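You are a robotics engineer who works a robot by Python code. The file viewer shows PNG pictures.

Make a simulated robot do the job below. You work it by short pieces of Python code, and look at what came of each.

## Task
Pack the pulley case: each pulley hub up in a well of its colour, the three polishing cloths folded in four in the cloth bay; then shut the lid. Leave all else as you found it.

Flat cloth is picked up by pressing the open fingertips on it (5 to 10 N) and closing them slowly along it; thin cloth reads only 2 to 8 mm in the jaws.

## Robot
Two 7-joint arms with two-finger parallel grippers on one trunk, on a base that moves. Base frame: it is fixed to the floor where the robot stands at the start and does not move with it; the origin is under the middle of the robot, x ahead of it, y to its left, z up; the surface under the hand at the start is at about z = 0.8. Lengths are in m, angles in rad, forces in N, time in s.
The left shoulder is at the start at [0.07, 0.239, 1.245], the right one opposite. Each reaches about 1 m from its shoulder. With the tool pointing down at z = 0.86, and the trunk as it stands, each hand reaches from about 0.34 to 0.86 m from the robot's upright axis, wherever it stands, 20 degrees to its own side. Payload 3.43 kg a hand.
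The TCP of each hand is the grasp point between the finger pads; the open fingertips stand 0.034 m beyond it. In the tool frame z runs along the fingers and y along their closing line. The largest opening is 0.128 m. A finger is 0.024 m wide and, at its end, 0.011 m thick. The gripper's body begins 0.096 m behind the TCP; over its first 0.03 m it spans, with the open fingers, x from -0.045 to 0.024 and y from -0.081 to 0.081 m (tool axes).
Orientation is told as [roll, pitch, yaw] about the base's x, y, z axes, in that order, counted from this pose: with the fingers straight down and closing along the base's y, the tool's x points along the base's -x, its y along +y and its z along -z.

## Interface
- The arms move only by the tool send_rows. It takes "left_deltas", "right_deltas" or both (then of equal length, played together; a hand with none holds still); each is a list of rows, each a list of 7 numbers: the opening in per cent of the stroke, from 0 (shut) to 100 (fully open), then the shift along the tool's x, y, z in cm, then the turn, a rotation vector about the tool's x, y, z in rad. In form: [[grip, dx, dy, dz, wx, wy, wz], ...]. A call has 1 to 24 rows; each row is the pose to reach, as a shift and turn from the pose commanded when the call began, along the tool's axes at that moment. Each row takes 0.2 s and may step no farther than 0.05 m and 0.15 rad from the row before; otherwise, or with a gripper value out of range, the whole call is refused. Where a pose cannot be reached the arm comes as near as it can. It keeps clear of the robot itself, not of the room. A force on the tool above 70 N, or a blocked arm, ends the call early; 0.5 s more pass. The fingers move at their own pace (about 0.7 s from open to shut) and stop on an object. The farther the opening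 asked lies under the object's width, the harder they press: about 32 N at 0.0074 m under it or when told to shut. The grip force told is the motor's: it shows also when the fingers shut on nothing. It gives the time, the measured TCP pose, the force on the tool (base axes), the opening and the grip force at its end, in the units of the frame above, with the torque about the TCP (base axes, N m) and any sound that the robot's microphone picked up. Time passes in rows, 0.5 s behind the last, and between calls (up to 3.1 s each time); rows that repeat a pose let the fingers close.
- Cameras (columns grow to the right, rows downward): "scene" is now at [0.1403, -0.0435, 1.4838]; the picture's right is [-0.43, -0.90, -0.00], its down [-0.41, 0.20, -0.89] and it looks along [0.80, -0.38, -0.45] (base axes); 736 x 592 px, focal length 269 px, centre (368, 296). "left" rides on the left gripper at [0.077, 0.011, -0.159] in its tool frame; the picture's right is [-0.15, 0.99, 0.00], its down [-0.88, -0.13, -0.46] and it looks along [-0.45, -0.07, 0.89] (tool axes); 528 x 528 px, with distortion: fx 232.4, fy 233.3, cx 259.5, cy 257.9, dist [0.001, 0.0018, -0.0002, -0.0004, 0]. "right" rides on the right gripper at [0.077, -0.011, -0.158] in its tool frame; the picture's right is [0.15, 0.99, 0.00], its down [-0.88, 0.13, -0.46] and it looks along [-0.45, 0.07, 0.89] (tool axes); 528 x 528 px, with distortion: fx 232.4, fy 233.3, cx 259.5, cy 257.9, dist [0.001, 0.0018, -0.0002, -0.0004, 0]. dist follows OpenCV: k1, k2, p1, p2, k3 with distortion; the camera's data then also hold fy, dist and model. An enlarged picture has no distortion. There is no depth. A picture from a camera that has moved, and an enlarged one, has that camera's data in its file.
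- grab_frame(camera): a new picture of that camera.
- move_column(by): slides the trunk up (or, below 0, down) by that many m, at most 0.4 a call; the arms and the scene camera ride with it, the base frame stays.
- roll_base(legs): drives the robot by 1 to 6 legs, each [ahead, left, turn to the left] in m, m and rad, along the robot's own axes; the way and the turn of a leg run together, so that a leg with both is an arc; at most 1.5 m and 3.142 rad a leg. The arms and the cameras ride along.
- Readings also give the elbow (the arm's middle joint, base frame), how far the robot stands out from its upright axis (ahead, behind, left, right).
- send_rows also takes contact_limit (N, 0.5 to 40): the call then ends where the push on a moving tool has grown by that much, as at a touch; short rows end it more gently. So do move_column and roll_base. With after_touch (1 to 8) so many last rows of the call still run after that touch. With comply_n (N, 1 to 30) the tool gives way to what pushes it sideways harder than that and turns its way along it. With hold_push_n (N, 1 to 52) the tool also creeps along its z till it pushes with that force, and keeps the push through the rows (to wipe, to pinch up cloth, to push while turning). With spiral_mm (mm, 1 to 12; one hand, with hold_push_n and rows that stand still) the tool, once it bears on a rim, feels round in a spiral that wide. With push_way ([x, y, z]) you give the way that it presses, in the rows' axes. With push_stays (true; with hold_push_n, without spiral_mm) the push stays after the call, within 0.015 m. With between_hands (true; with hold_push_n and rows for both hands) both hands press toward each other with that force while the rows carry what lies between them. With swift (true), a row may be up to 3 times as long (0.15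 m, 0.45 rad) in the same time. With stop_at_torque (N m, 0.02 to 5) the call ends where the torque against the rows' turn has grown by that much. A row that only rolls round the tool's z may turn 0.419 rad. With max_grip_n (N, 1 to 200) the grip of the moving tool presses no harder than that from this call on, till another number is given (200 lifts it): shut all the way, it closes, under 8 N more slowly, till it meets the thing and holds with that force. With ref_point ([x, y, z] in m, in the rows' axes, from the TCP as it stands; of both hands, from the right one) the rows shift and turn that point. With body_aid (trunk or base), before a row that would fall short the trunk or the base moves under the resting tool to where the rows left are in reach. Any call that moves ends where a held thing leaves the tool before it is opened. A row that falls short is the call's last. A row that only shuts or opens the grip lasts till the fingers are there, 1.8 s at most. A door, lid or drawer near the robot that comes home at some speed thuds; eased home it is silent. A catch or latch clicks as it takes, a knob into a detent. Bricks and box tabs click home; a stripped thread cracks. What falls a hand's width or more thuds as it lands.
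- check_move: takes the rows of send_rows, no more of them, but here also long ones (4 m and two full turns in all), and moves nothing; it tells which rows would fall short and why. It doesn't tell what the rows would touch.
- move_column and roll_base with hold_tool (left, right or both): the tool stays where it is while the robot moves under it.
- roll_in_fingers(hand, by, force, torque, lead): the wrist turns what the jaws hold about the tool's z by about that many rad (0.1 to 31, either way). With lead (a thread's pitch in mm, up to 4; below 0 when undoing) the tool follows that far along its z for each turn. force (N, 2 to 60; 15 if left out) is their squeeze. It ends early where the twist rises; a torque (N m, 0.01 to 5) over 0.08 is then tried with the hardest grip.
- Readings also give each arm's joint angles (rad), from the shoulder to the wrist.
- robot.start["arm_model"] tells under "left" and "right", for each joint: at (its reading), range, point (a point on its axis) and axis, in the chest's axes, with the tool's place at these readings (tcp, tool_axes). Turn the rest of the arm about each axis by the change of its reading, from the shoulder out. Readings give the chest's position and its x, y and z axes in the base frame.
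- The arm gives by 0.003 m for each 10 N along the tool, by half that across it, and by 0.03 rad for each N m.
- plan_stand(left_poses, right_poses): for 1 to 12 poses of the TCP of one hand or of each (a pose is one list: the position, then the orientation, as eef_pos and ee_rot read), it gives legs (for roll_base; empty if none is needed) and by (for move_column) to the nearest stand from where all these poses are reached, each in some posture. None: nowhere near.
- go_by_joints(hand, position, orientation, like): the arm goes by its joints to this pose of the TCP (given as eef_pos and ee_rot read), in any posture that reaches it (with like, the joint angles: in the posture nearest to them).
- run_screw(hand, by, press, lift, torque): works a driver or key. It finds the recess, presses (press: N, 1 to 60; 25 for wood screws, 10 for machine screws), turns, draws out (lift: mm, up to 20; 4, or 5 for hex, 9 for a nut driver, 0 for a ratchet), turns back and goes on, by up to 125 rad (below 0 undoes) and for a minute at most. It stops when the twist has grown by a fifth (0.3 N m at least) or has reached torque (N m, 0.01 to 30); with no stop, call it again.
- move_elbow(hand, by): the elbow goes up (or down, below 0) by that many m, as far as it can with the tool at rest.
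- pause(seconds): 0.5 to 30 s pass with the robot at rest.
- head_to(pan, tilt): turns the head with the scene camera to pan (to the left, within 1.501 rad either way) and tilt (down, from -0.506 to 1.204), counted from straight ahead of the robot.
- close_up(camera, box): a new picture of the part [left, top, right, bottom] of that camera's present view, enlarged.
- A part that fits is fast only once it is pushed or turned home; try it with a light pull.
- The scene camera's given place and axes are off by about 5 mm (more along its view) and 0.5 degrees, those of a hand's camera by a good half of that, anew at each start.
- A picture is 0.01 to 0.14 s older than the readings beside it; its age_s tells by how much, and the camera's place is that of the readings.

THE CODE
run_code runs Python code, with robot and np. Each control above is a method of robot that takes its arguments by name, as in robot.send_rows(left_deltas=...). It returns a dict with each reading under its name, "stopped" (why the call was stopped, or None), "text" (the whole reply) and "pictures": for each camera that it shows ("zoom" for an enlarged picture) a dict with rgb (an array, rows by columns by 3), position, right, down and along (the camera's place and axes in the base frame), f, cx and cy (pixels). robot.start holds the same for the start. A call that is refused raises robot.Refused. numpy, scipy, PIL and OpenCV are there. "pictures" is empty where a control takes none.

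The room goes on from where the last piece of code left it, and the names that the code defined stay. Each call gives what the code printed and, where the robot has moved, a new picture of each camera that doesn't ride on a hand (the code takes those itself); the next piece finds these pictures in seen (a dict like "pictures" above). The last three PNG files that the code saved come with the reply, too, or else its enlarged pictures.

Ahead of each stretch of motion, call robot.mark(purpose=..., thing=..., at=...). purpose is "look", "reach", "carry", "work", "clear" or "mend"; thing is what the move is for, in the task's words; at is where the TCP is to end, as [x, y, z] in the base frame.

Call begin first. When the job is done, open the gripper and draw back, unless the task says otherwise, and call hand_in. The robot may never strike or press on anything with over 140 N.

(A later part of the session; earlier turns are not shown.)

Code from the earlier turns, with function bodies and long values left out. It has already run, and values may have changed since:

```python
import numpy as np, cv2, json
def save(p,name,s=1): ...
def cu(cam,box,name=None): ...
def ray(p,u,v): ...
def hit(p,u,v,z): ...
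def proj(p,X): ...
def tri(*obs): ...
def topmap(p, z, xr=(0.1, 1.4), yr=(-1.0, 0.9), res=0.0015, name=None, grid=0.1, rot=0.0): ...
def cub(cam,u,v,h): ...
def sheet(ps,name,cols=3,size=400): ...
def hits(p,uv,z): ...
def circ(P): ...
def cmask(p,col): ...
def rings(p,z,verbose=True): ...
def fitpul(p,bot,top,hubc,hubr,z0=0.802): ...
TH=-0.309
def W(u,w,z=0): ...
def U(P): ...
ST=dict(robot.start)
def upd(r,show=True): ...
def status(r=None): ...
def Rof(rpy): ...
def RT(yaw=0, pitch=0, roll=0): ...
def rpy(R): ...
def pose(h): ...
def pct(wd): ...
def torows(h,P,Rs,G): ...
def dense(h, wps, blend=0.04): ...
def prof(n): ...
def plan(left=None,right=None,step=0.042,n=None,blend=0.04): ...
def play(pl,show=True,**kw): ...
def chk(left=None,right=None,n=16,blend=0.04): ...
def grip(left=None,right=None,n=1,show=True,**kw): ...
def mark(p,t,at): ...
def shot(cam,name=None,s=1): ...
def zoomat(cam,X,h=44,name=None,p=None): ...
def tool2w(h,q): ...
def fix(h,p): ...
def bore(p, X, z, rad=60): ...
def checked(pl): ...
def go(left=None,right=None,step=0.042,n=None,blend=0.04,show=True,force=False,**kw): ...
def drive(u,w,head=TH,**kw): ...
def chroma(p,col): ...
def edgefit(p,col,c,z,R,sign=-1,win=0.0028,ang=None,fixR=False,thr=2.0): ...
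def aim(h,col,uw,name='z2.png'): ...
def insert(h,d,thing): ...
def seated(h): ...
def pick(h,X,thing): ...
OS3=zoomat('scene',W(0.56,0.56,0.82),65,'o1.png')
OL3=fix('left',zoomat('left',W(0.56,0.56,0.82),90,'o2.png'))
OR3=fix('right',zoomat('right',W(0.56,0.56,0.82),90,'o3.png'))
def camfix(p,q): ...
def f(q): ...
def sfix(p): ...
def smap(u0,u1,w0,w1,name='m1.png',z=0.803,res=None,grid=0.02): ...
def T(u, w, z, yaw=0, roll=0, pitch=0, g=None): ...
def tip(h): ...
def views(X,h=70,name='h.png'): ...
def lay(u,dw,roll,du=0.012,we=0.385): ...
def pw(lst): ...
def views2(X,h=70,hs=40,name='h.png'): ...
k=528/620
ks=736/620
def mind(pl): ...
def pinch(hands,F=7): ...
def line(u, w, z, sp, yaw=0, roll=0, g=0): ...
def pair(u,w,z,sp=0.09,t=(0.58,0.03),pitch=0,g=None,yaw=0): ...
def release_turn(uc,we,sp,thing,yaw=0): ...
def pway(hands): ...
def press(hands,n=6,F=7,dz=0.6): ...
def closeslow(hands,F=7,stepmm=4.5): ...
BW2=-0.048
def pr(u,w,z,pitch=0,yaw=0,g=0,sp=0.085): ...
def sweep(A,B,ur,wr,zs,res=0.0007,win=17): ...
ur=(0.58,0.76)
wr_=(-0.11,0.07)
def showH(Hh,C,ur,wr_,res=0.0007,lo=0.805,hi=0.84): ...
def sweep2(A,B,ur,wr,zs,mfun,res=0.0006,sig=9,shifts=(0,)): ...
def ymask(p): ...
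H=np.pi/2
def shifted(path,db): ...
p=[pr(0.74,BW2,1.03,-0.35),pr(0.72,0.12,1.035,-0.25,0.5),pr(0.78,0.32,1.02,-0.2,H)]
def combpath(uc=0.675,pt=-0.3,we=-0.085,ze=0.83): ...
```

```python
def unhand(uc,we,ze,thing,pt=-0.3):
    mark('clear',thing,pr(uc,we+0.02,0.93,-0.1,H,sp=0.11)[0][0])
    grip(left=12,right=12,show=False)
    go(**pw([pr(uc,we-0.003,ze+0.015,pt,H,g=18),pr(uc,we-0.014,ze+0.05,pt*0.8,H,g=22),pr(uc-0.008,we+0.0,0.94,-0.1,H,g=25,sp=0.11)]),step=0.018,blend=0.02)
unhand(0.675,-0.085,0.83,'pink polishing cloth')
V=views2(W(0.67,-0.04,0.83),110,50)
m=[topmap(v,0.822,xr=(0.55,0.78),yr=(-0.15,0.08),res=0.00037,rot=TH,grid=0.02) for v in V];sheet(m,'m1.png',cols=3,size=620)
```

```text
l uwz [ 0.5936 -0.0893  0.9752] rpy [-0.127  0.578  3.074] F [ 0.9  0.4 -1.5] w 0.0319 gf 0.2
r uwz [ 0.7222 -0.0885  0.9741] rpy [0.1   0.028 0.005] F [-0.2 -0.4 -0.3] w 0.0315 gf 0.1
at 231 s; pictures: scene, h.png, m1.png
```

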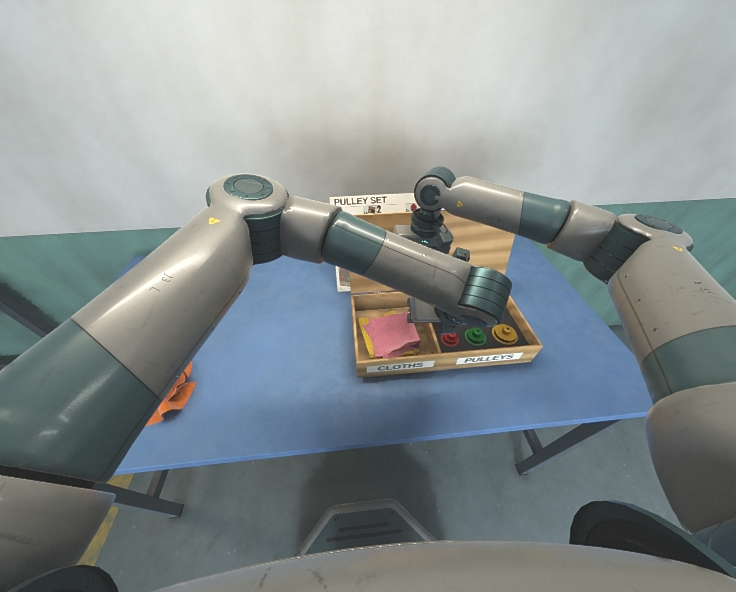

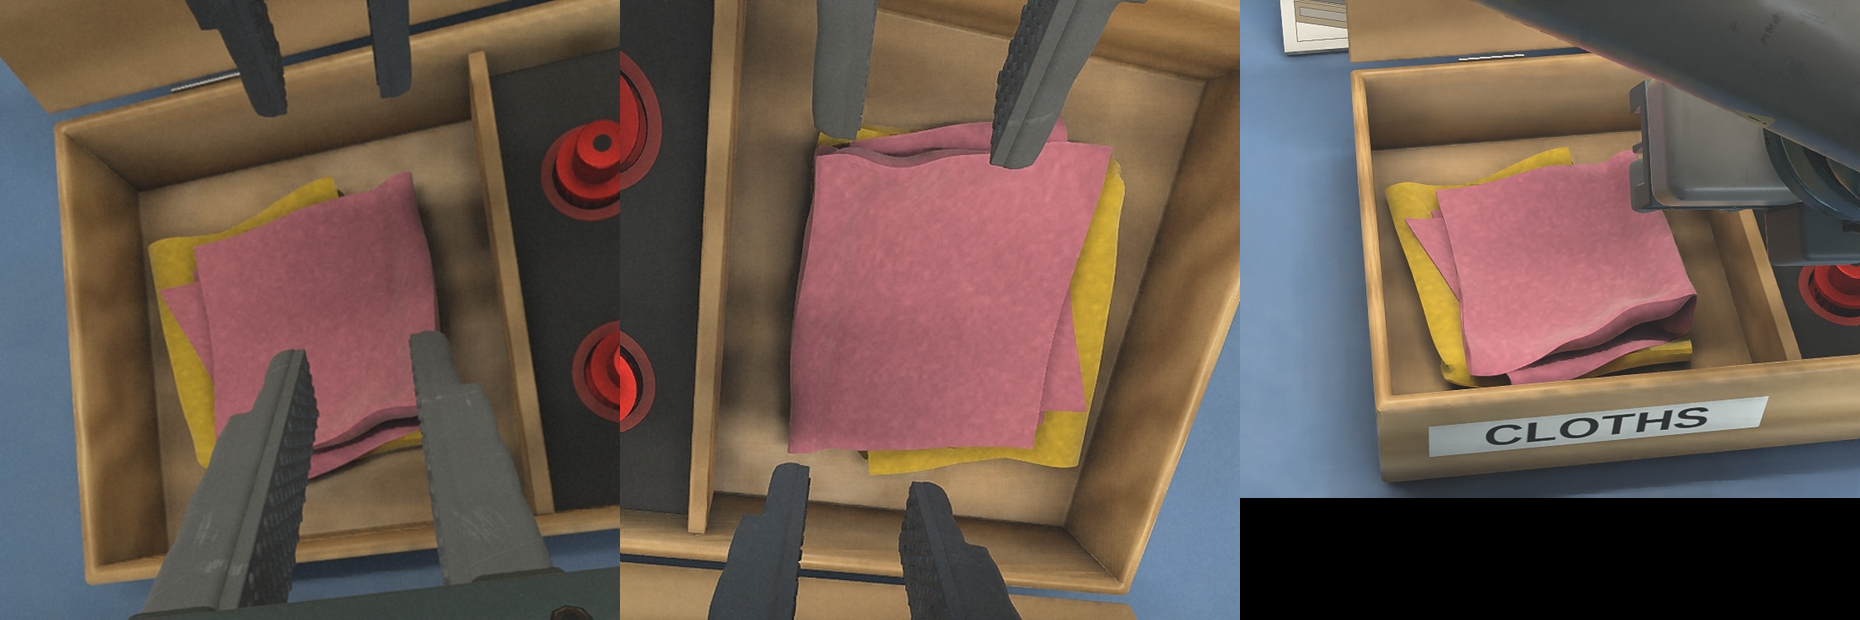

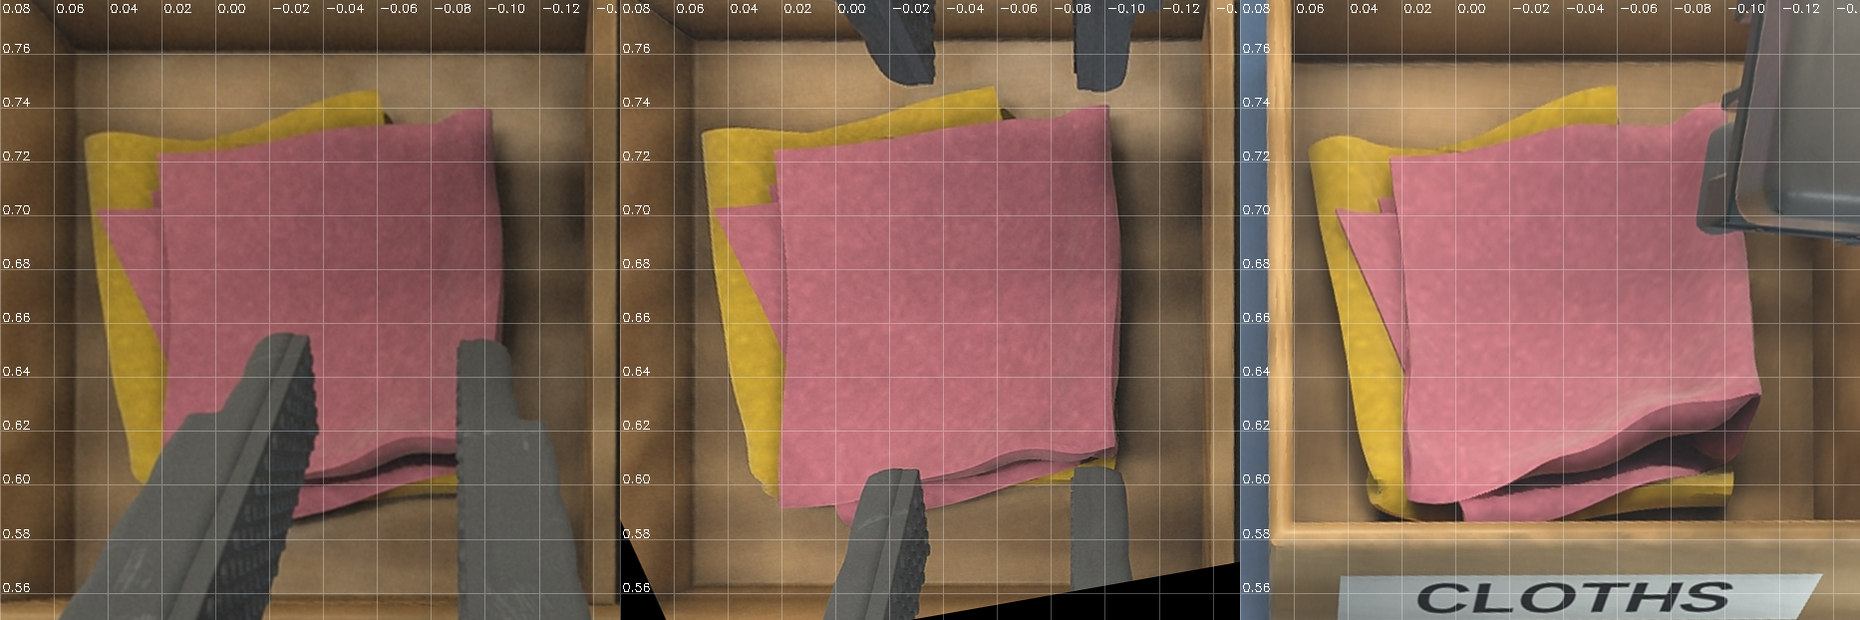

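```python
def pmask(p):
    h=cv2.cvtColor(p['rgb'],cv2.COLOR_RGB2HSV).astype(int);return((h[...,0]>155)|(h[...,0]<4)).astype(np.uint8)
Hh,C=sweep2(V[2],V[1],ur,wr_,np.arange(0.80,0.87,0.0007),pmask,shifts=(-2,-1,0,1,2),sig=7)
print(np.where(C>0.45,(Hh-0.8)*1000,0)[17::17,17::17].round().astype(int))
X,e_=tri((V[1],196*k,148*k),(V[2],456*ks,294*ks));print(U(X),e_)
OS=sfix(OS3)
m=[topmap(v,0.803,xr=(0.44,0.72),yr=(0.44,0.72),res=0.00045,rot=TH,grid=0.02) for v in (OS,OL3,OR3)];sheet(m,'m1.png',cols=3,size=620)
```

```text
[[ 0  0  0  0  0  0  0  0  0  0  0  0  0  0  0  0  0]
 [ 0  0  0  0  0  0  0  0  0  0  0  0 18 17 17 24  0]
 [ 0  0  0  0  0  0  0 18 21 22 23 22 19 18 18 24  0]
 [ 0  0  0  0 18 18 18 18 20 21 22 21 20 18 18  0  0]
 [ 0  0  0  0 18 17 17 18 18 18 20 18 17 16 17  0  0]
 [ 0  0 20 18 18 16 17 15 15 15 15 15 15 15 16  0  0]
 [ 0  0 20 19 18 16 15 15 14 14 14 14 15 15 17 27 26]
 [ 0  0  0 19 18 16 15 14 14 13 14 14 15 16 18 29 28]
 [ 0  0  0 18 20 17 15 15 13 13 13 14 15 17  0 32 34]
 [ 0  0  0  0 20 19 16 15 13 13 14 14 15 17 22 33  0]
 [ 0  0  0  0  0 19 17 15 14 15 15 15 17 21  0  0  0]
 [ 0  0  0  0  0 20 18 16 15 15 17 18 20  0  0  0  0]
 [ 0  0  0  0  0 20 19 17 17 18  0  0  0  0  0  0  0]
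 [ 0  0  0  0  0  0 20 19 20  0  0  0  0  0  0  0  0]
 [ 0  0  0  0  0 24 22  0  0  0 33 22 22 22  0  0  0]
 [ 0  0  0  0  0  0 25  0  0  0 22 21 22  0  0  0  0]
 [ 0  0  0  0  0  0  0  0  0  0  0  0  0  0  0  0  0]]
[ 0.6151 -0.1052  0.85  ] [0.0004, 0.0004]
at 231 s; pictures: m1.png
```

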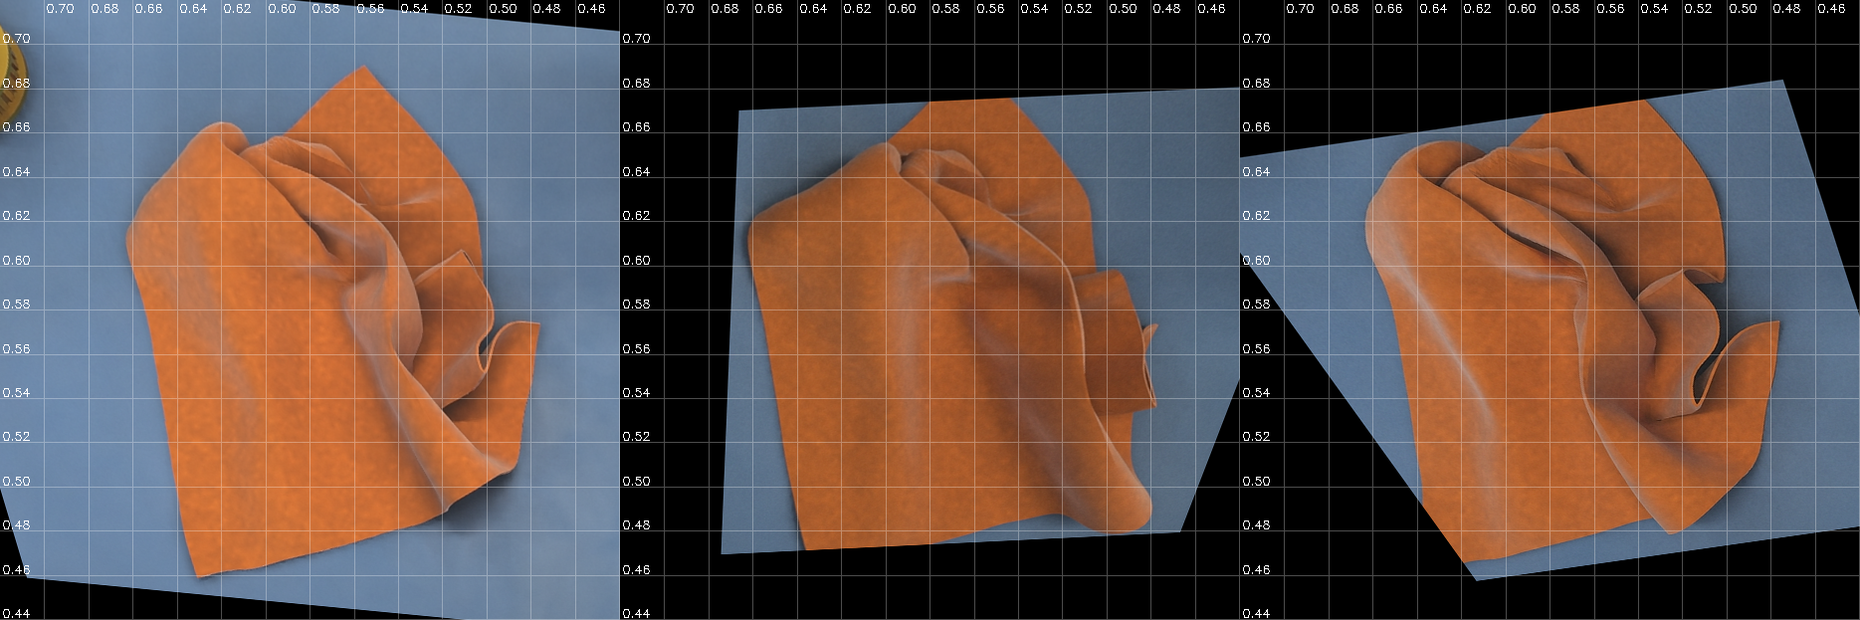

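```python
g3=pct(0.034);YA=np.pi/2+0.274
dbw=0.50-0.0836
wl=[T(0.58,0.02,0.955,2.6,pitch=-0.3,g=g3),T(0.487,0.617-dbw,0.92,YA,g=g3)]
wr=[T(0.70,-0.085,0.955,0,g=g3),T(0.60,0.40-dbw,0.95,-0.12,g=g3)]
pl=plan(left=wl,right=wr);print(mind(pl))
mark('reach','orange polishing cloth',W(0.483,0.617,0.835))
go(left=wl,right=wr)
drive(0.083,0.50)
V=views2(W(0.55,0.55,0.81),120,50)
m=[topmap(v,0.803,xr=(0.44,0.72),yr=(0.44,0.72),res=0.00045,rot=TH,grid=0.02) for v in V];sheet(m,'m1.png',cols=3,size=620)
```

```text
[0.032 0.024 0.012 0.003 0.    0.004 0.014 0.026 0.039 0.049 0.054 0.06
 0.066 0.068]
l uwz [0.4867 0.2019 0.9528] rpy [0.002 0.002 1.845] F [ 0.  -0.2 -0.1] w 0.0319 gf 0.1
r uwz [ 0.5999 -0.015   0.9834] rpy [-0.005 -0.005 -0.115] F [ 0.5 -0.5  0.3] w 0.0346 gf 0.0
l uwz [0.4895 0.6125 0.9528] rpy [0.002 0.002 1.836] F [ 0.1  0.1 -0.1] w 0.0319 gf 0.1
r uwz [0.6012 0.394  0.9835] rpy [-0.003 -0.004 -0.131] F [ 0.5 -0.4  0.5] w 0.0346 gf 0.1
base [0.0853 0.4937 0.    ] -0.008000000000000007 chest [0.0903 0.4958 1.2417]
at 238 s; pictures: scene, h.png, m1.png
```

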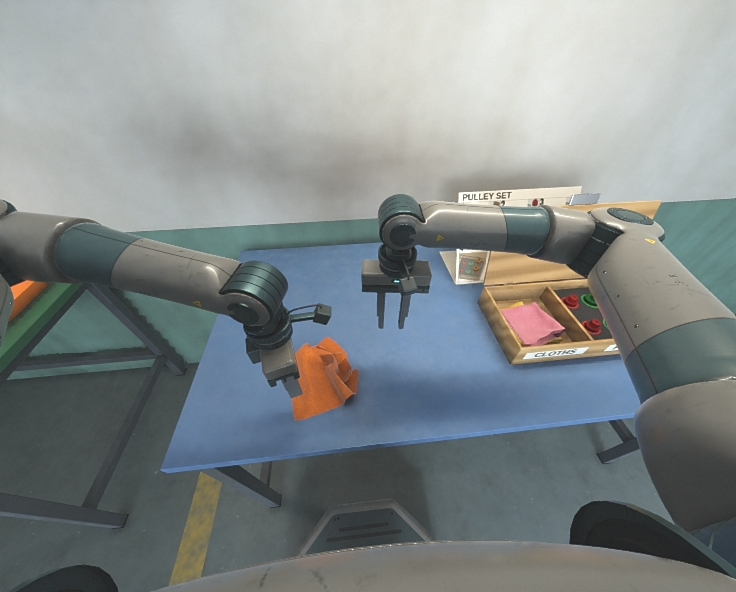

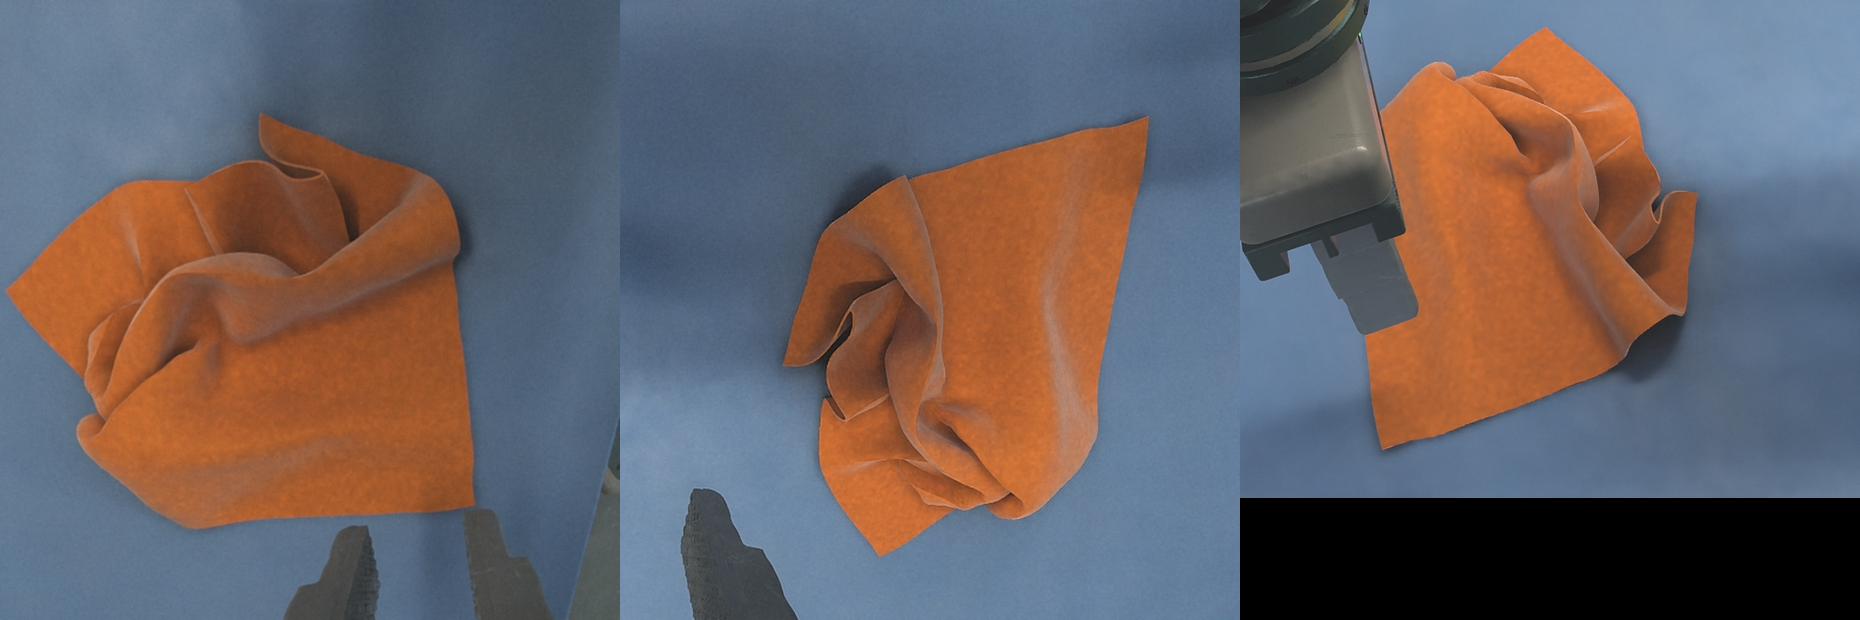

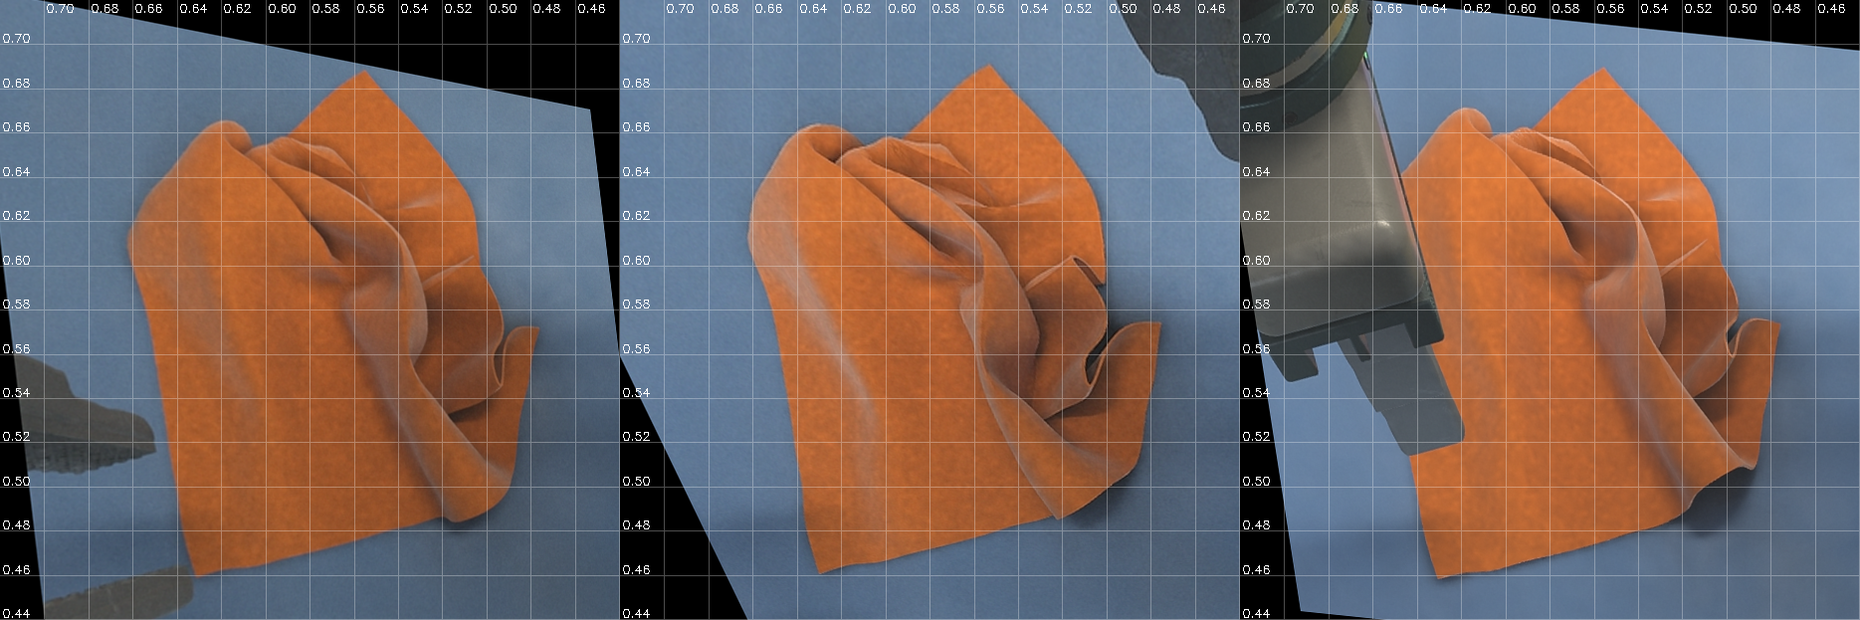

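```python
def omask(p):
    h=cv2.cvtColor(p['rgb'],cv2.COLOR_RGB2HSV).astype(int);return((h[...,0]>4)&(h[...,0]<20)&(h[...,1]>80)).astype(np.uint8)
ur2=(0.45,0.70);wr2=(0.46,0.68)
o=[]
for A_,B_ in((V[0],V[1]),(V[1],OL3)):
    Hh,C=sweep2(A_,B_,ur2,wr2,np.arange(0.797,0.87,0.0007),omask,shifts=(-1,0,1),sig=7)
    o.append(showH(Hh,C,ur2,wr2,lo=0.8,hi=0.85));print(np.where(C>0.45,(Hh-0.8)*1000,-9)[17::17,17::17].round().astype(int)[6:])
z=zoomat('left',W(0.49,0.61,0.805),44)
sheet(o+[z],'m1.png',cols=3,size=560)
```

```text
[[-9 -9 -9 -9 -9 -9 -9 31 29 26 24 10 -9 -9 -9 -9 -9 -9 -9 -9 -9]
 [-9 -9 -9 -9 -9 -9 -9 -9 29 27 63 -9 -9 -9 -9 -9 -9 -9 -9 -9 -9]
 [-9 -9 -9 -9 -9 -9 -9 -9 -9 19 18 -9 29 28 -9 -9 -9 -9 -9 -9 -9]
 [-9 -9 -9 -9 -9 -9 -9 -9 -9 -9 -9 -9 -9 29 -9 -9 -9 -9 -9 -9 -9]
 [-9 -9 -2 -9 -9 -9 -9 -9 -9 -9 -9 -9 -9 43 23 32 -9 -9 -9 -9 -9]
 [-9 -9 -9 -9 -9 -9 -9 -9 -9 -9 -9 -9 -9 -9 20 -9 -9 -9 -9 -9 -9]
 [-9 -9 -9 -9 -9 -9 -9 -9 -9 -9 -9 10 -9 -9 10 -9 -9 -9 -9 -9 -9]
 [-9 -9 -9 -9 -9 -9 -9 -9 -9 -9 -9 -9 -9 -9 11 -9 -9 -9 -9 -9 -9]
 [-9 -9 -9 -9 -9 -9 -9 -9 -9 -9 -9 -9 20 -9 -9 -9 -9 -9 -9 -9 -9]
 [-9 -9 -9 -9 -9 -9 -9 -9 -9 -9 -9 -9 22 -9 32 29 32 -9 -9 -9 -9]
 [-9 -9 -9 -9 -9 -9 -9 -9 -9 -9 -9 -9 -9 -9 -9 26 -9 -9 -9 -9 -9]
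 [-9 -9 -9 -9 -9 -9 -9 -9 -9 -9 -9 -9 -9 -9 -9 -9 -9 -9 -9 -9 -9]
 [-9 -9 -9 -9 -9 -9 -9 -9 -9 -9 -9 -9 -9 -9 -9 -9 -9 -9 -9 -9 -9]
 [-9 -9 -9 -9 -9 -9 -9 -9 -9 -9 -9 -9 -9 -9 -9 -9 -9 -9 -9 -9 -9]
 [-9 -9 -9 -9 -9 -9 -9 -9 -9 -9 -9 -9 -9 -9 -9 -9 -9 -9 -9 -9 -9]
 [-9 -9 -9 -9 -9 -9 -9 -9 -9 -9 -9 -9 -9 -9 -9 -9 -9 -9 -9 -9 -9]
 [-9 -9 -9 -9 -9 -9 -9 -9 -9 -9 -9 -9 -9 -9 -9 -9 -9 -9 -9 -9 -9]
 [-9 -9 -9 -9 -9 -9 -9 -9 -9 -9 -9 -9 -9 -9 -9 -9 -9 -9 -9 -9 -9]]
[[-9 -9 -9 -9 -9 -9 40 -9 33 24 26  8 -9 -9 -9 -9 -9 -9 -9 -9 -9]
 [-9 -9 -9 -9 -9 -9 -9 -9 31 31 66 -9 29 -9 -9 -9 -9 -9 -9 -9 -9]
 [-9 -9 -9 -9 -9 -9 -9 -9 -9 -9 66 68 30 33 -9 -9 -9 -9 -9 -9 -9]
 [-9 -9 -9 -9 -9 -9 -9 -9 -9 -9 -9 -9 -9 31 -9 -3 -9 -9 -9 -9 -9]
 [-9 -9 -9 -9 -9 -9 -9 -9 -9 -9 -9 -9 -9 -9 -9 -9 -9 -9 -9 -9 -9]
 [-9 -9 -9 -9 -9 -9 -9 -9 -9 -9 -9 -9 -9 -9 -9 -9 -9 -9 -9 -9 -9]
 [-9 -9 -2 -1 -9 -9 -9 -9 -9  1 -9 -9 -9 -9 -9 25 -9 -9 -9 -9 -9]
 [-9 -9 -9 -2 -9 -9 -9 -9 -9 -9 -2 -9 -9 46 -9 -9 -9 -9 -9 -9 -9]
 [-9 -9 -2 -2 -2 -9 -9 -9 -9 -9 -2 -9 -9 -9 -9 -9 -9 -9 -9 -9 -9]
 [-9 -9 -2 -2 -2 -9 -9 -9 -9 -9 -2 -9 -9 -9 -9 -9 -9 -9 -9 -9 -9]
 [-9 -9 -9 -2 -2 -1 -9 -9 -9 -9 -2 -9 -9 -9 -9 -9 -9 -9 -9 -9 -9]
 [-9 -9 -9 -2 -2 -9 -9 -9 -9 -2 -2 -3 -9 -9 -9 -9 -9 -9 -9 -9 -9]
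 [-9 -9 -9 -2 -2 -2 -9 -9  4 -9 -2 -2 -2 -9 -9 -9 -9 -9 -9 -9 -9]
 [-9 -9 -9 -2 -2 -2 -9 -9  3 -9 -2 -2 -2 -9 -9 -9 -9 -9 -9 -9 -9]
 [-9 -9 -9 -9 -2 -2 -9  2 -9 -9 -2 -2 -2 -9 -9 -9 -9 -9 -9 -9 -9]
 [-9 -9 -9 -9 -9 -2 -9 -9  1 -1 -2 -9 -9 -9 -9 -9 -9 -9 -9 -9 -9]
 [-9 -9 -9 -9 -9 -9 -9 -9 -9 -9 -9 -9 -9 -9 -9 -9 -9 -9 -9 -9 -9]
 [-9 -9 -9 -9 -9 -9 -9 -9 -9 -9 -9 -9 -9 -9 -9 -9 -9 -9 -9 -9 -9]]
at 238 s; pictures: m1.png
```

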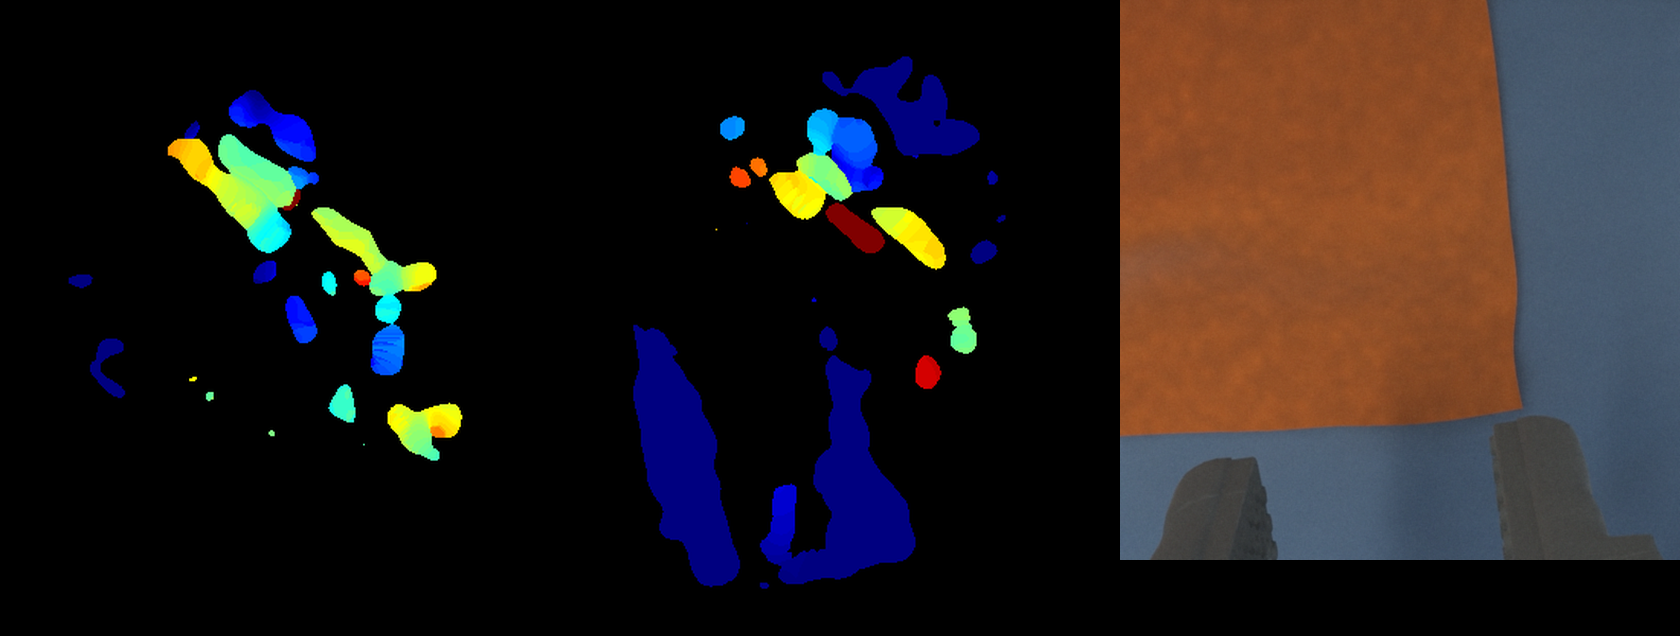

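```python
_go=go
def go(left=None,right=None,step=0.042,n=None,blend=0.04,lim=-0.004,**kw):
    pl=plan(left,right,step,n,blend);N=len(next(iter(pl.values()))[0])
    for h in('left','right'):
        if h not in pl: pl[h]=([pose(h)[0]]*N,[pose(h)[1]]*N,None)
    m=mind(pl)
    if m.min()<lim: print(m);raise RuntimeError('hands too near')
    return _go(left,right,step,n,blend,**kw)
mark('reach','orange polishing cloth',W(0.487,0.620,0.835))
go(left=[T(0.487,0.620,0.85,YA,g=g3),T(0.487,0.620,0.8085,YA,g=g3)],step=0.03)
mark('work','orange polishing cloth',W(0.48,0.67,0.85))
pinch(['left'])
assert ST['left_width']>0.0015
go(left=[T(0.485,0.63,0.818,YA,roll=-0.05,g=0),T(0.478,0.668,0.825,YA,roll=-0.35,g=0)],step=0.02)
V=views2(W(0.55,0.56,0.81),120,50)
m=[topmap(v,0.803,xr=(0.43,0.72),yr=(0.43,0.72),res=0.00047,rot=TH,grid=0.02) for v in V];sheet(m,'m1.png',cols=3,size=620)
```

```text
l uwz [0.4869 0.6196 0.8424] rpy [0.    0.002 1.845] F [-0.1  0.4  0.7] w 0.0319 gf 0.0
r uwz [0.6011 0.3934 0.9835] rpy [-0.003 -0.004 -0.131] F [0.7 0.  0.2] w 0.0346 gf 0.1
  > left_mean force: [-0.11, 1.09, 9.43]
  > right_mean force: [0.48, -0.08, 0.12]
l uwz [0.4868 0.6197 0.8355] rpy [0.    0.002 1.843] F [0.  0.6 7. ] w 0.0319 gf 0.1
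r uwz [0.6009 0.3934 0.9833] rpy [-0.004 -0.004 -0.133] F [ 0.  -0.3 -0.1] w 0.0346 gf 0.0
[array([0.4868, 0.6196, 0.8015])]
  > left_mean force: [-0.05, 0.51, 6.99]
  > right_mean force: [0.22, -0.29, -0.02]
l uwz [0.487  0.6193 0.8355] rpy [0.002 0.002 1.845] F [0.1 0.4 6.1] w 0.0023 gf 31.8
r uwz [0.601  0.3933 0.9836] rpy [-0.004 -0.003 -0.131] F [ 0.3 -0.3  0.1] w 0.0346 gf 0.1
[array([0.487 , 0.6193, 0.8015])]
l uwz [0.4783 0.6804 0.8554] rpy [0.098 0.337 1.862] F [-0.4 -0.7  1.2] w 0.0023 gf 32.1
r uwz [0.6012 0.394  0.9836] rpy [-0.004 -0.004 -0.133] F [ 0.1 -0.3  0.1] w 0.0346 gf 0.1
at 247 s; pictures: scene, h.png, m1.png
```

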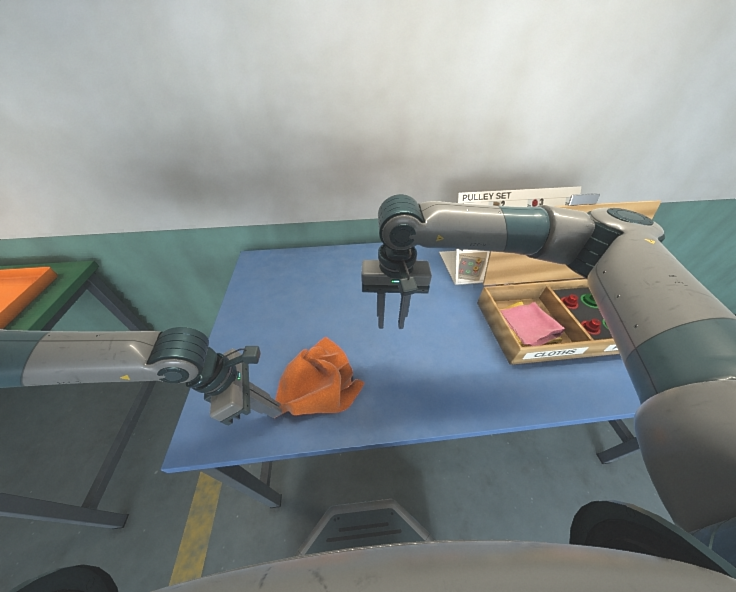

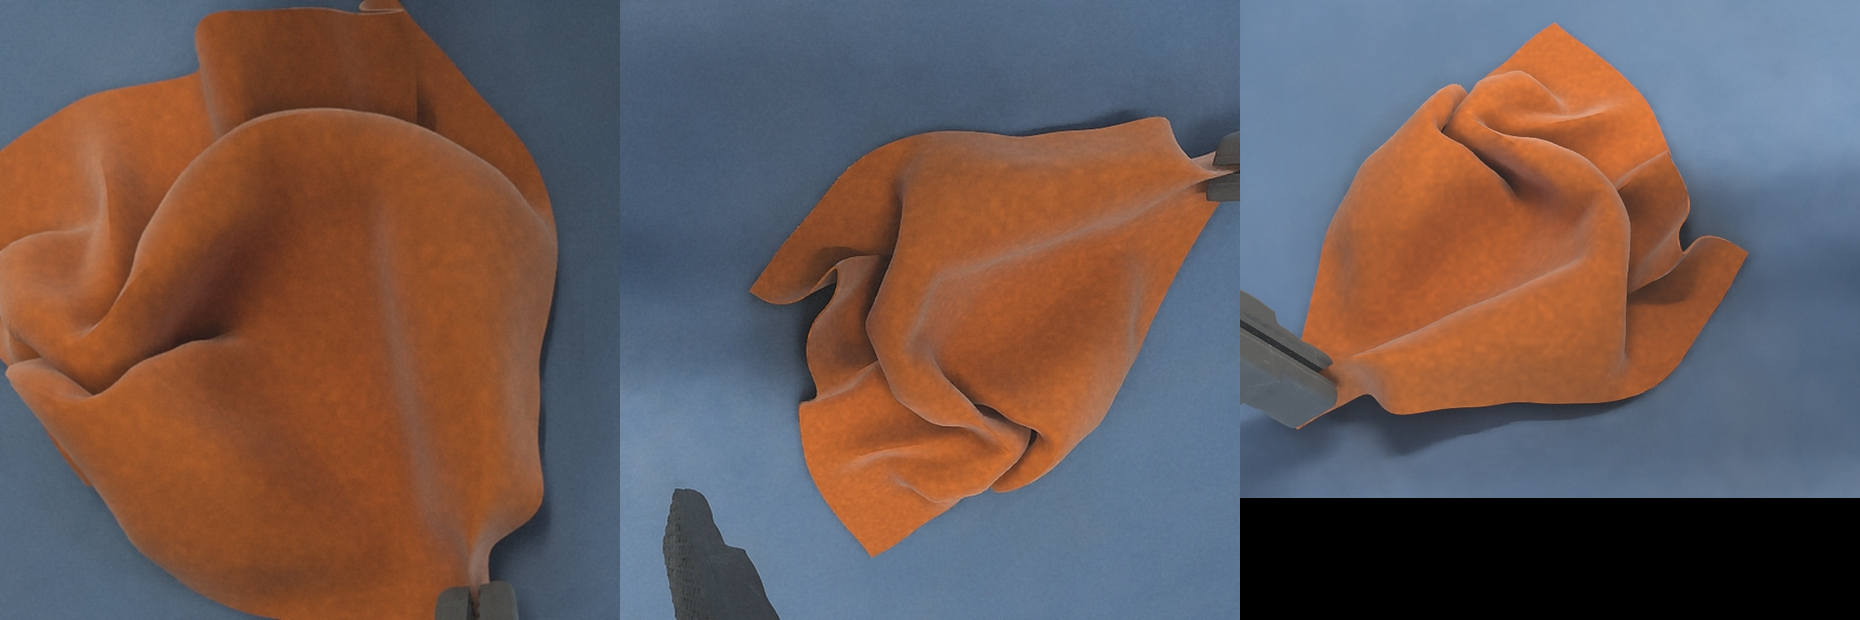

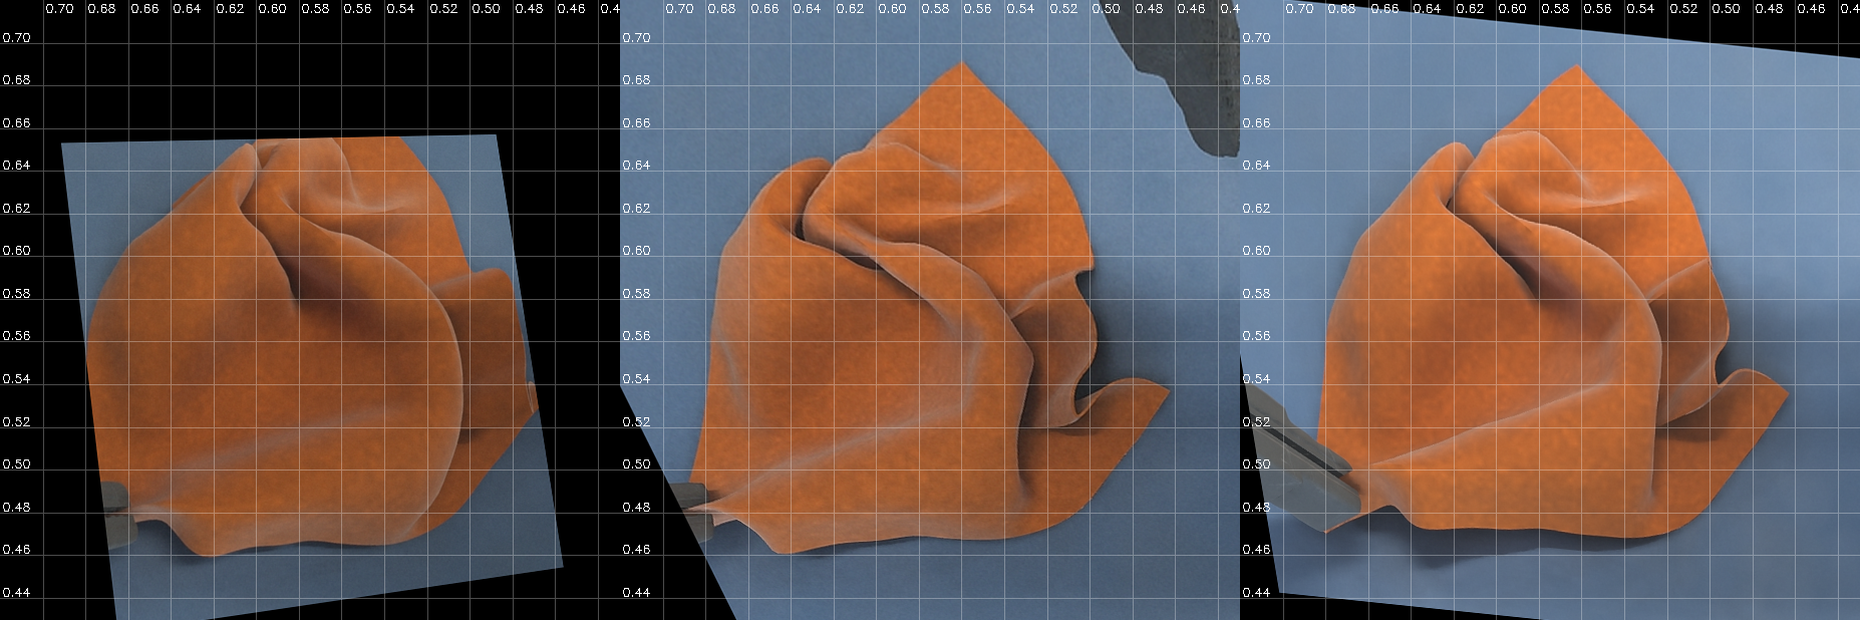

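```python
mark('reach','orange polishing cloth',W(0.505,0.485,0.835))
go(left=[T(0.447,0.672,0.822,YA,roll=-0.35,g=0)],right=[T(0.53,0.46,0.90,0.7,g=g3),T(0.51,0.475,0.875,0.9,g=g3)],step=0.035)
print(ST['right_joint angles'])
V=views2(W(0.51,0.50,0.81),80,35)
m=[topmap(v,0.803,xr=(0.42,0.60),yr=(0.42,0.60),res=0.00029,rot=TH,grid=0.02) for v in V];sheet(m,'m1.png',cols=3,size=620)
```

```text
l uwz [0.4465 0.6842 0.8539] rpy [0.099 0.337 1.862] F [0.1 0.  1. ] w 0.0023 gf 32.0
r uwz [0.5099 0.4751 0.9094] rpy [-0.003  0.     0.899] F [ 0.9 -0.4  0.5] w 0.0346 gf 0.2
[1.353, 0.339, -1.621, 2.161, -1.817, 1.587, -2.224]
at 250 s; pictures: scene, h.png, m1.png
```

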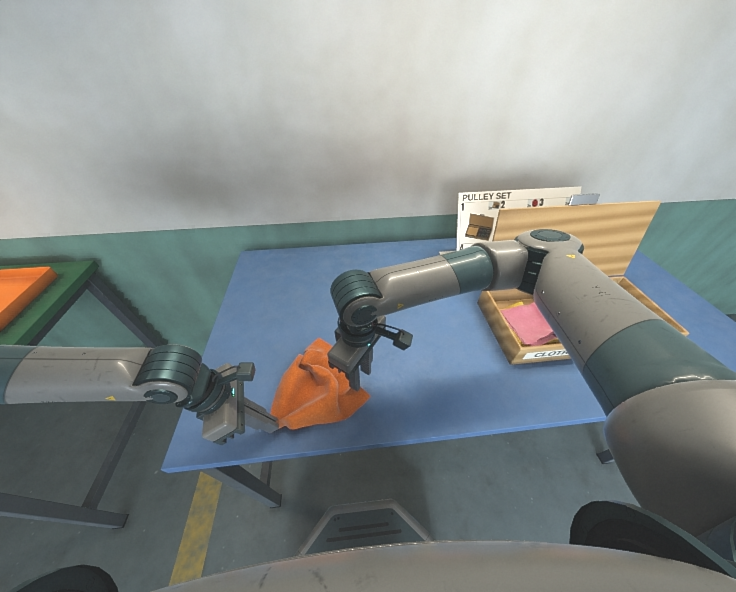

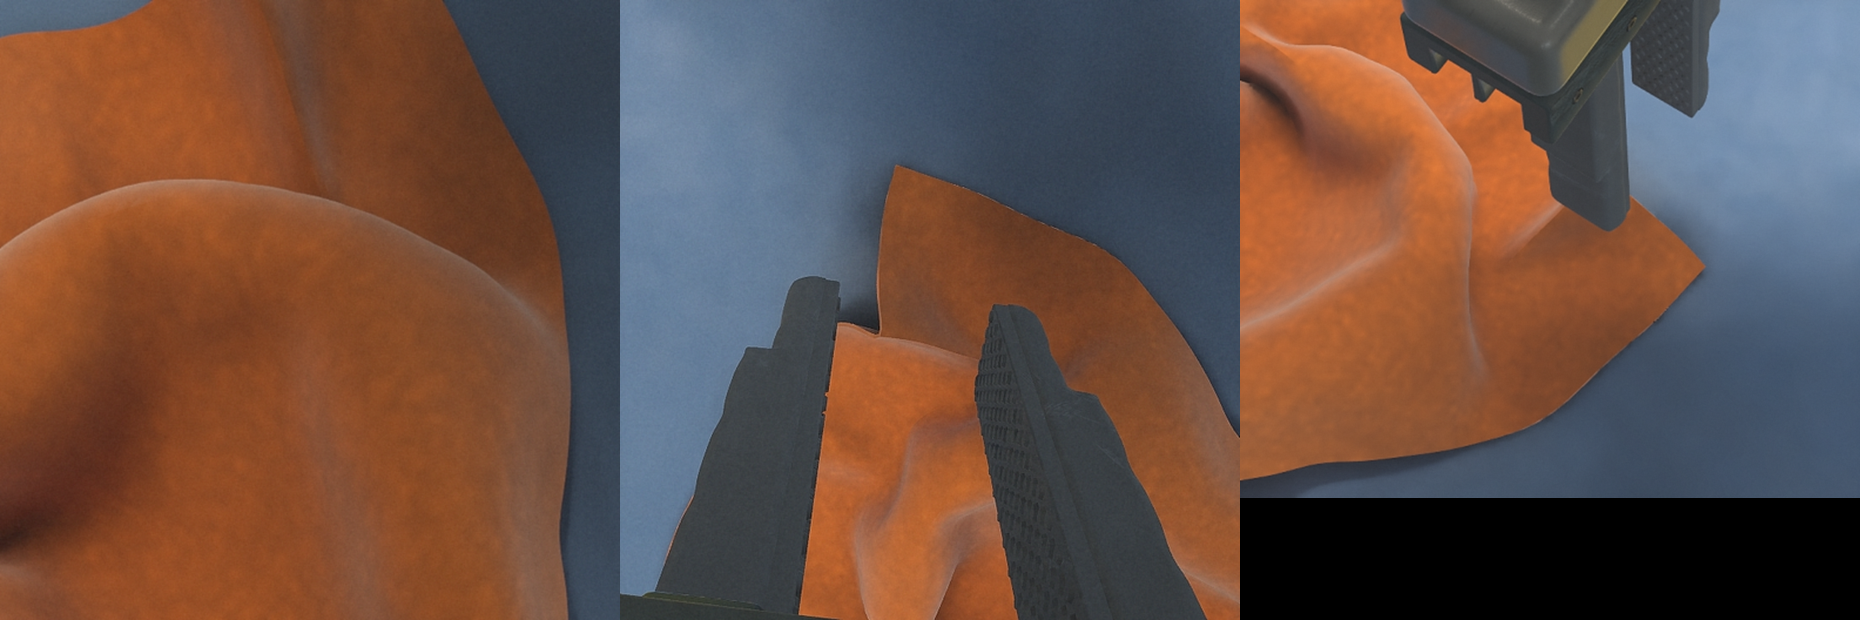

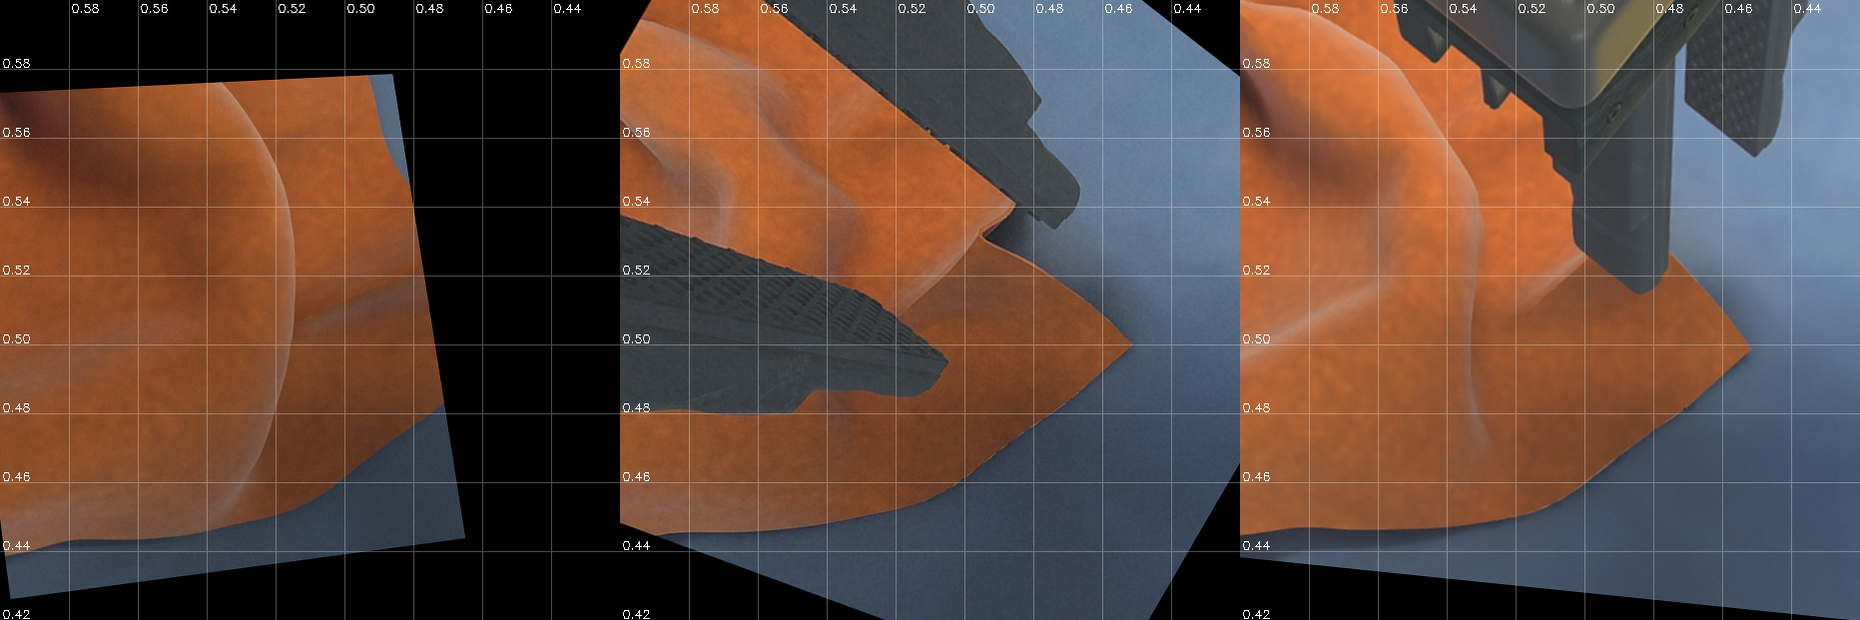

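```python
YB=0.668
go(right=[T(0.4908,0.485,0.84,YB,g=g3),T(0.4908,0.485,0.8085,YB,g=g3)],step=0.025)
mark('work','orange polishing cloth',W(0.4908,0.485,0.835))
pinch(['right'])
V=views2(W(0.50,0.51,0.81),80,35)
```

```text
l uwz [0.4466 0.6841 0.8539] rpy [0.099 0.337 1.862] F [0.4 0.3 1.2] w 0.0023 gf 31.9
r uwz [0.4903 0.4842 0.8416] rpy [ 0.005 -0.002  0.672] F [ 0.4 -0.3  0.7] w 0.0346 gf 0.0
  > left_mean force: [-0.01, -0.34, 1.33]
  > right_mean force: [-0.96, -0.94, 10.73]
l uwz [0.4467 0.6839 0.8533] rpy [0.099 0.337 1.862] F [-0.3 -0.3  1.4] w 0.0023 gf 31.8
r uwz [0.4905 0.4843 0.8357] rpy [0.002 0.    0.67 ] F [ 0.1 -1.   6.7] w 0.0319 gf 0.4
[array([0.4904, 0.4843, 0.8017])]
  > left_mean force: [-0.24, -0.56, 1.4]
  > right_mean force: [-0.04, -1.09, 7.03]
l uwz [0.4467 0.6841 0.8535] rpy [0.099 0.337 1.862] F [-0.3 -0.5  1.2] w 0.0023 gf 32.3
r uwz [0.4911 0.4843 0.8357] rpy [0.002 0.002 0.668] F [ 0.5 -1.3  5.6] w 0.0023 gf 31.6
[array([0.491 , 0.4843, 0.8017])]
at 257 s; pictures: scene, h.png
```

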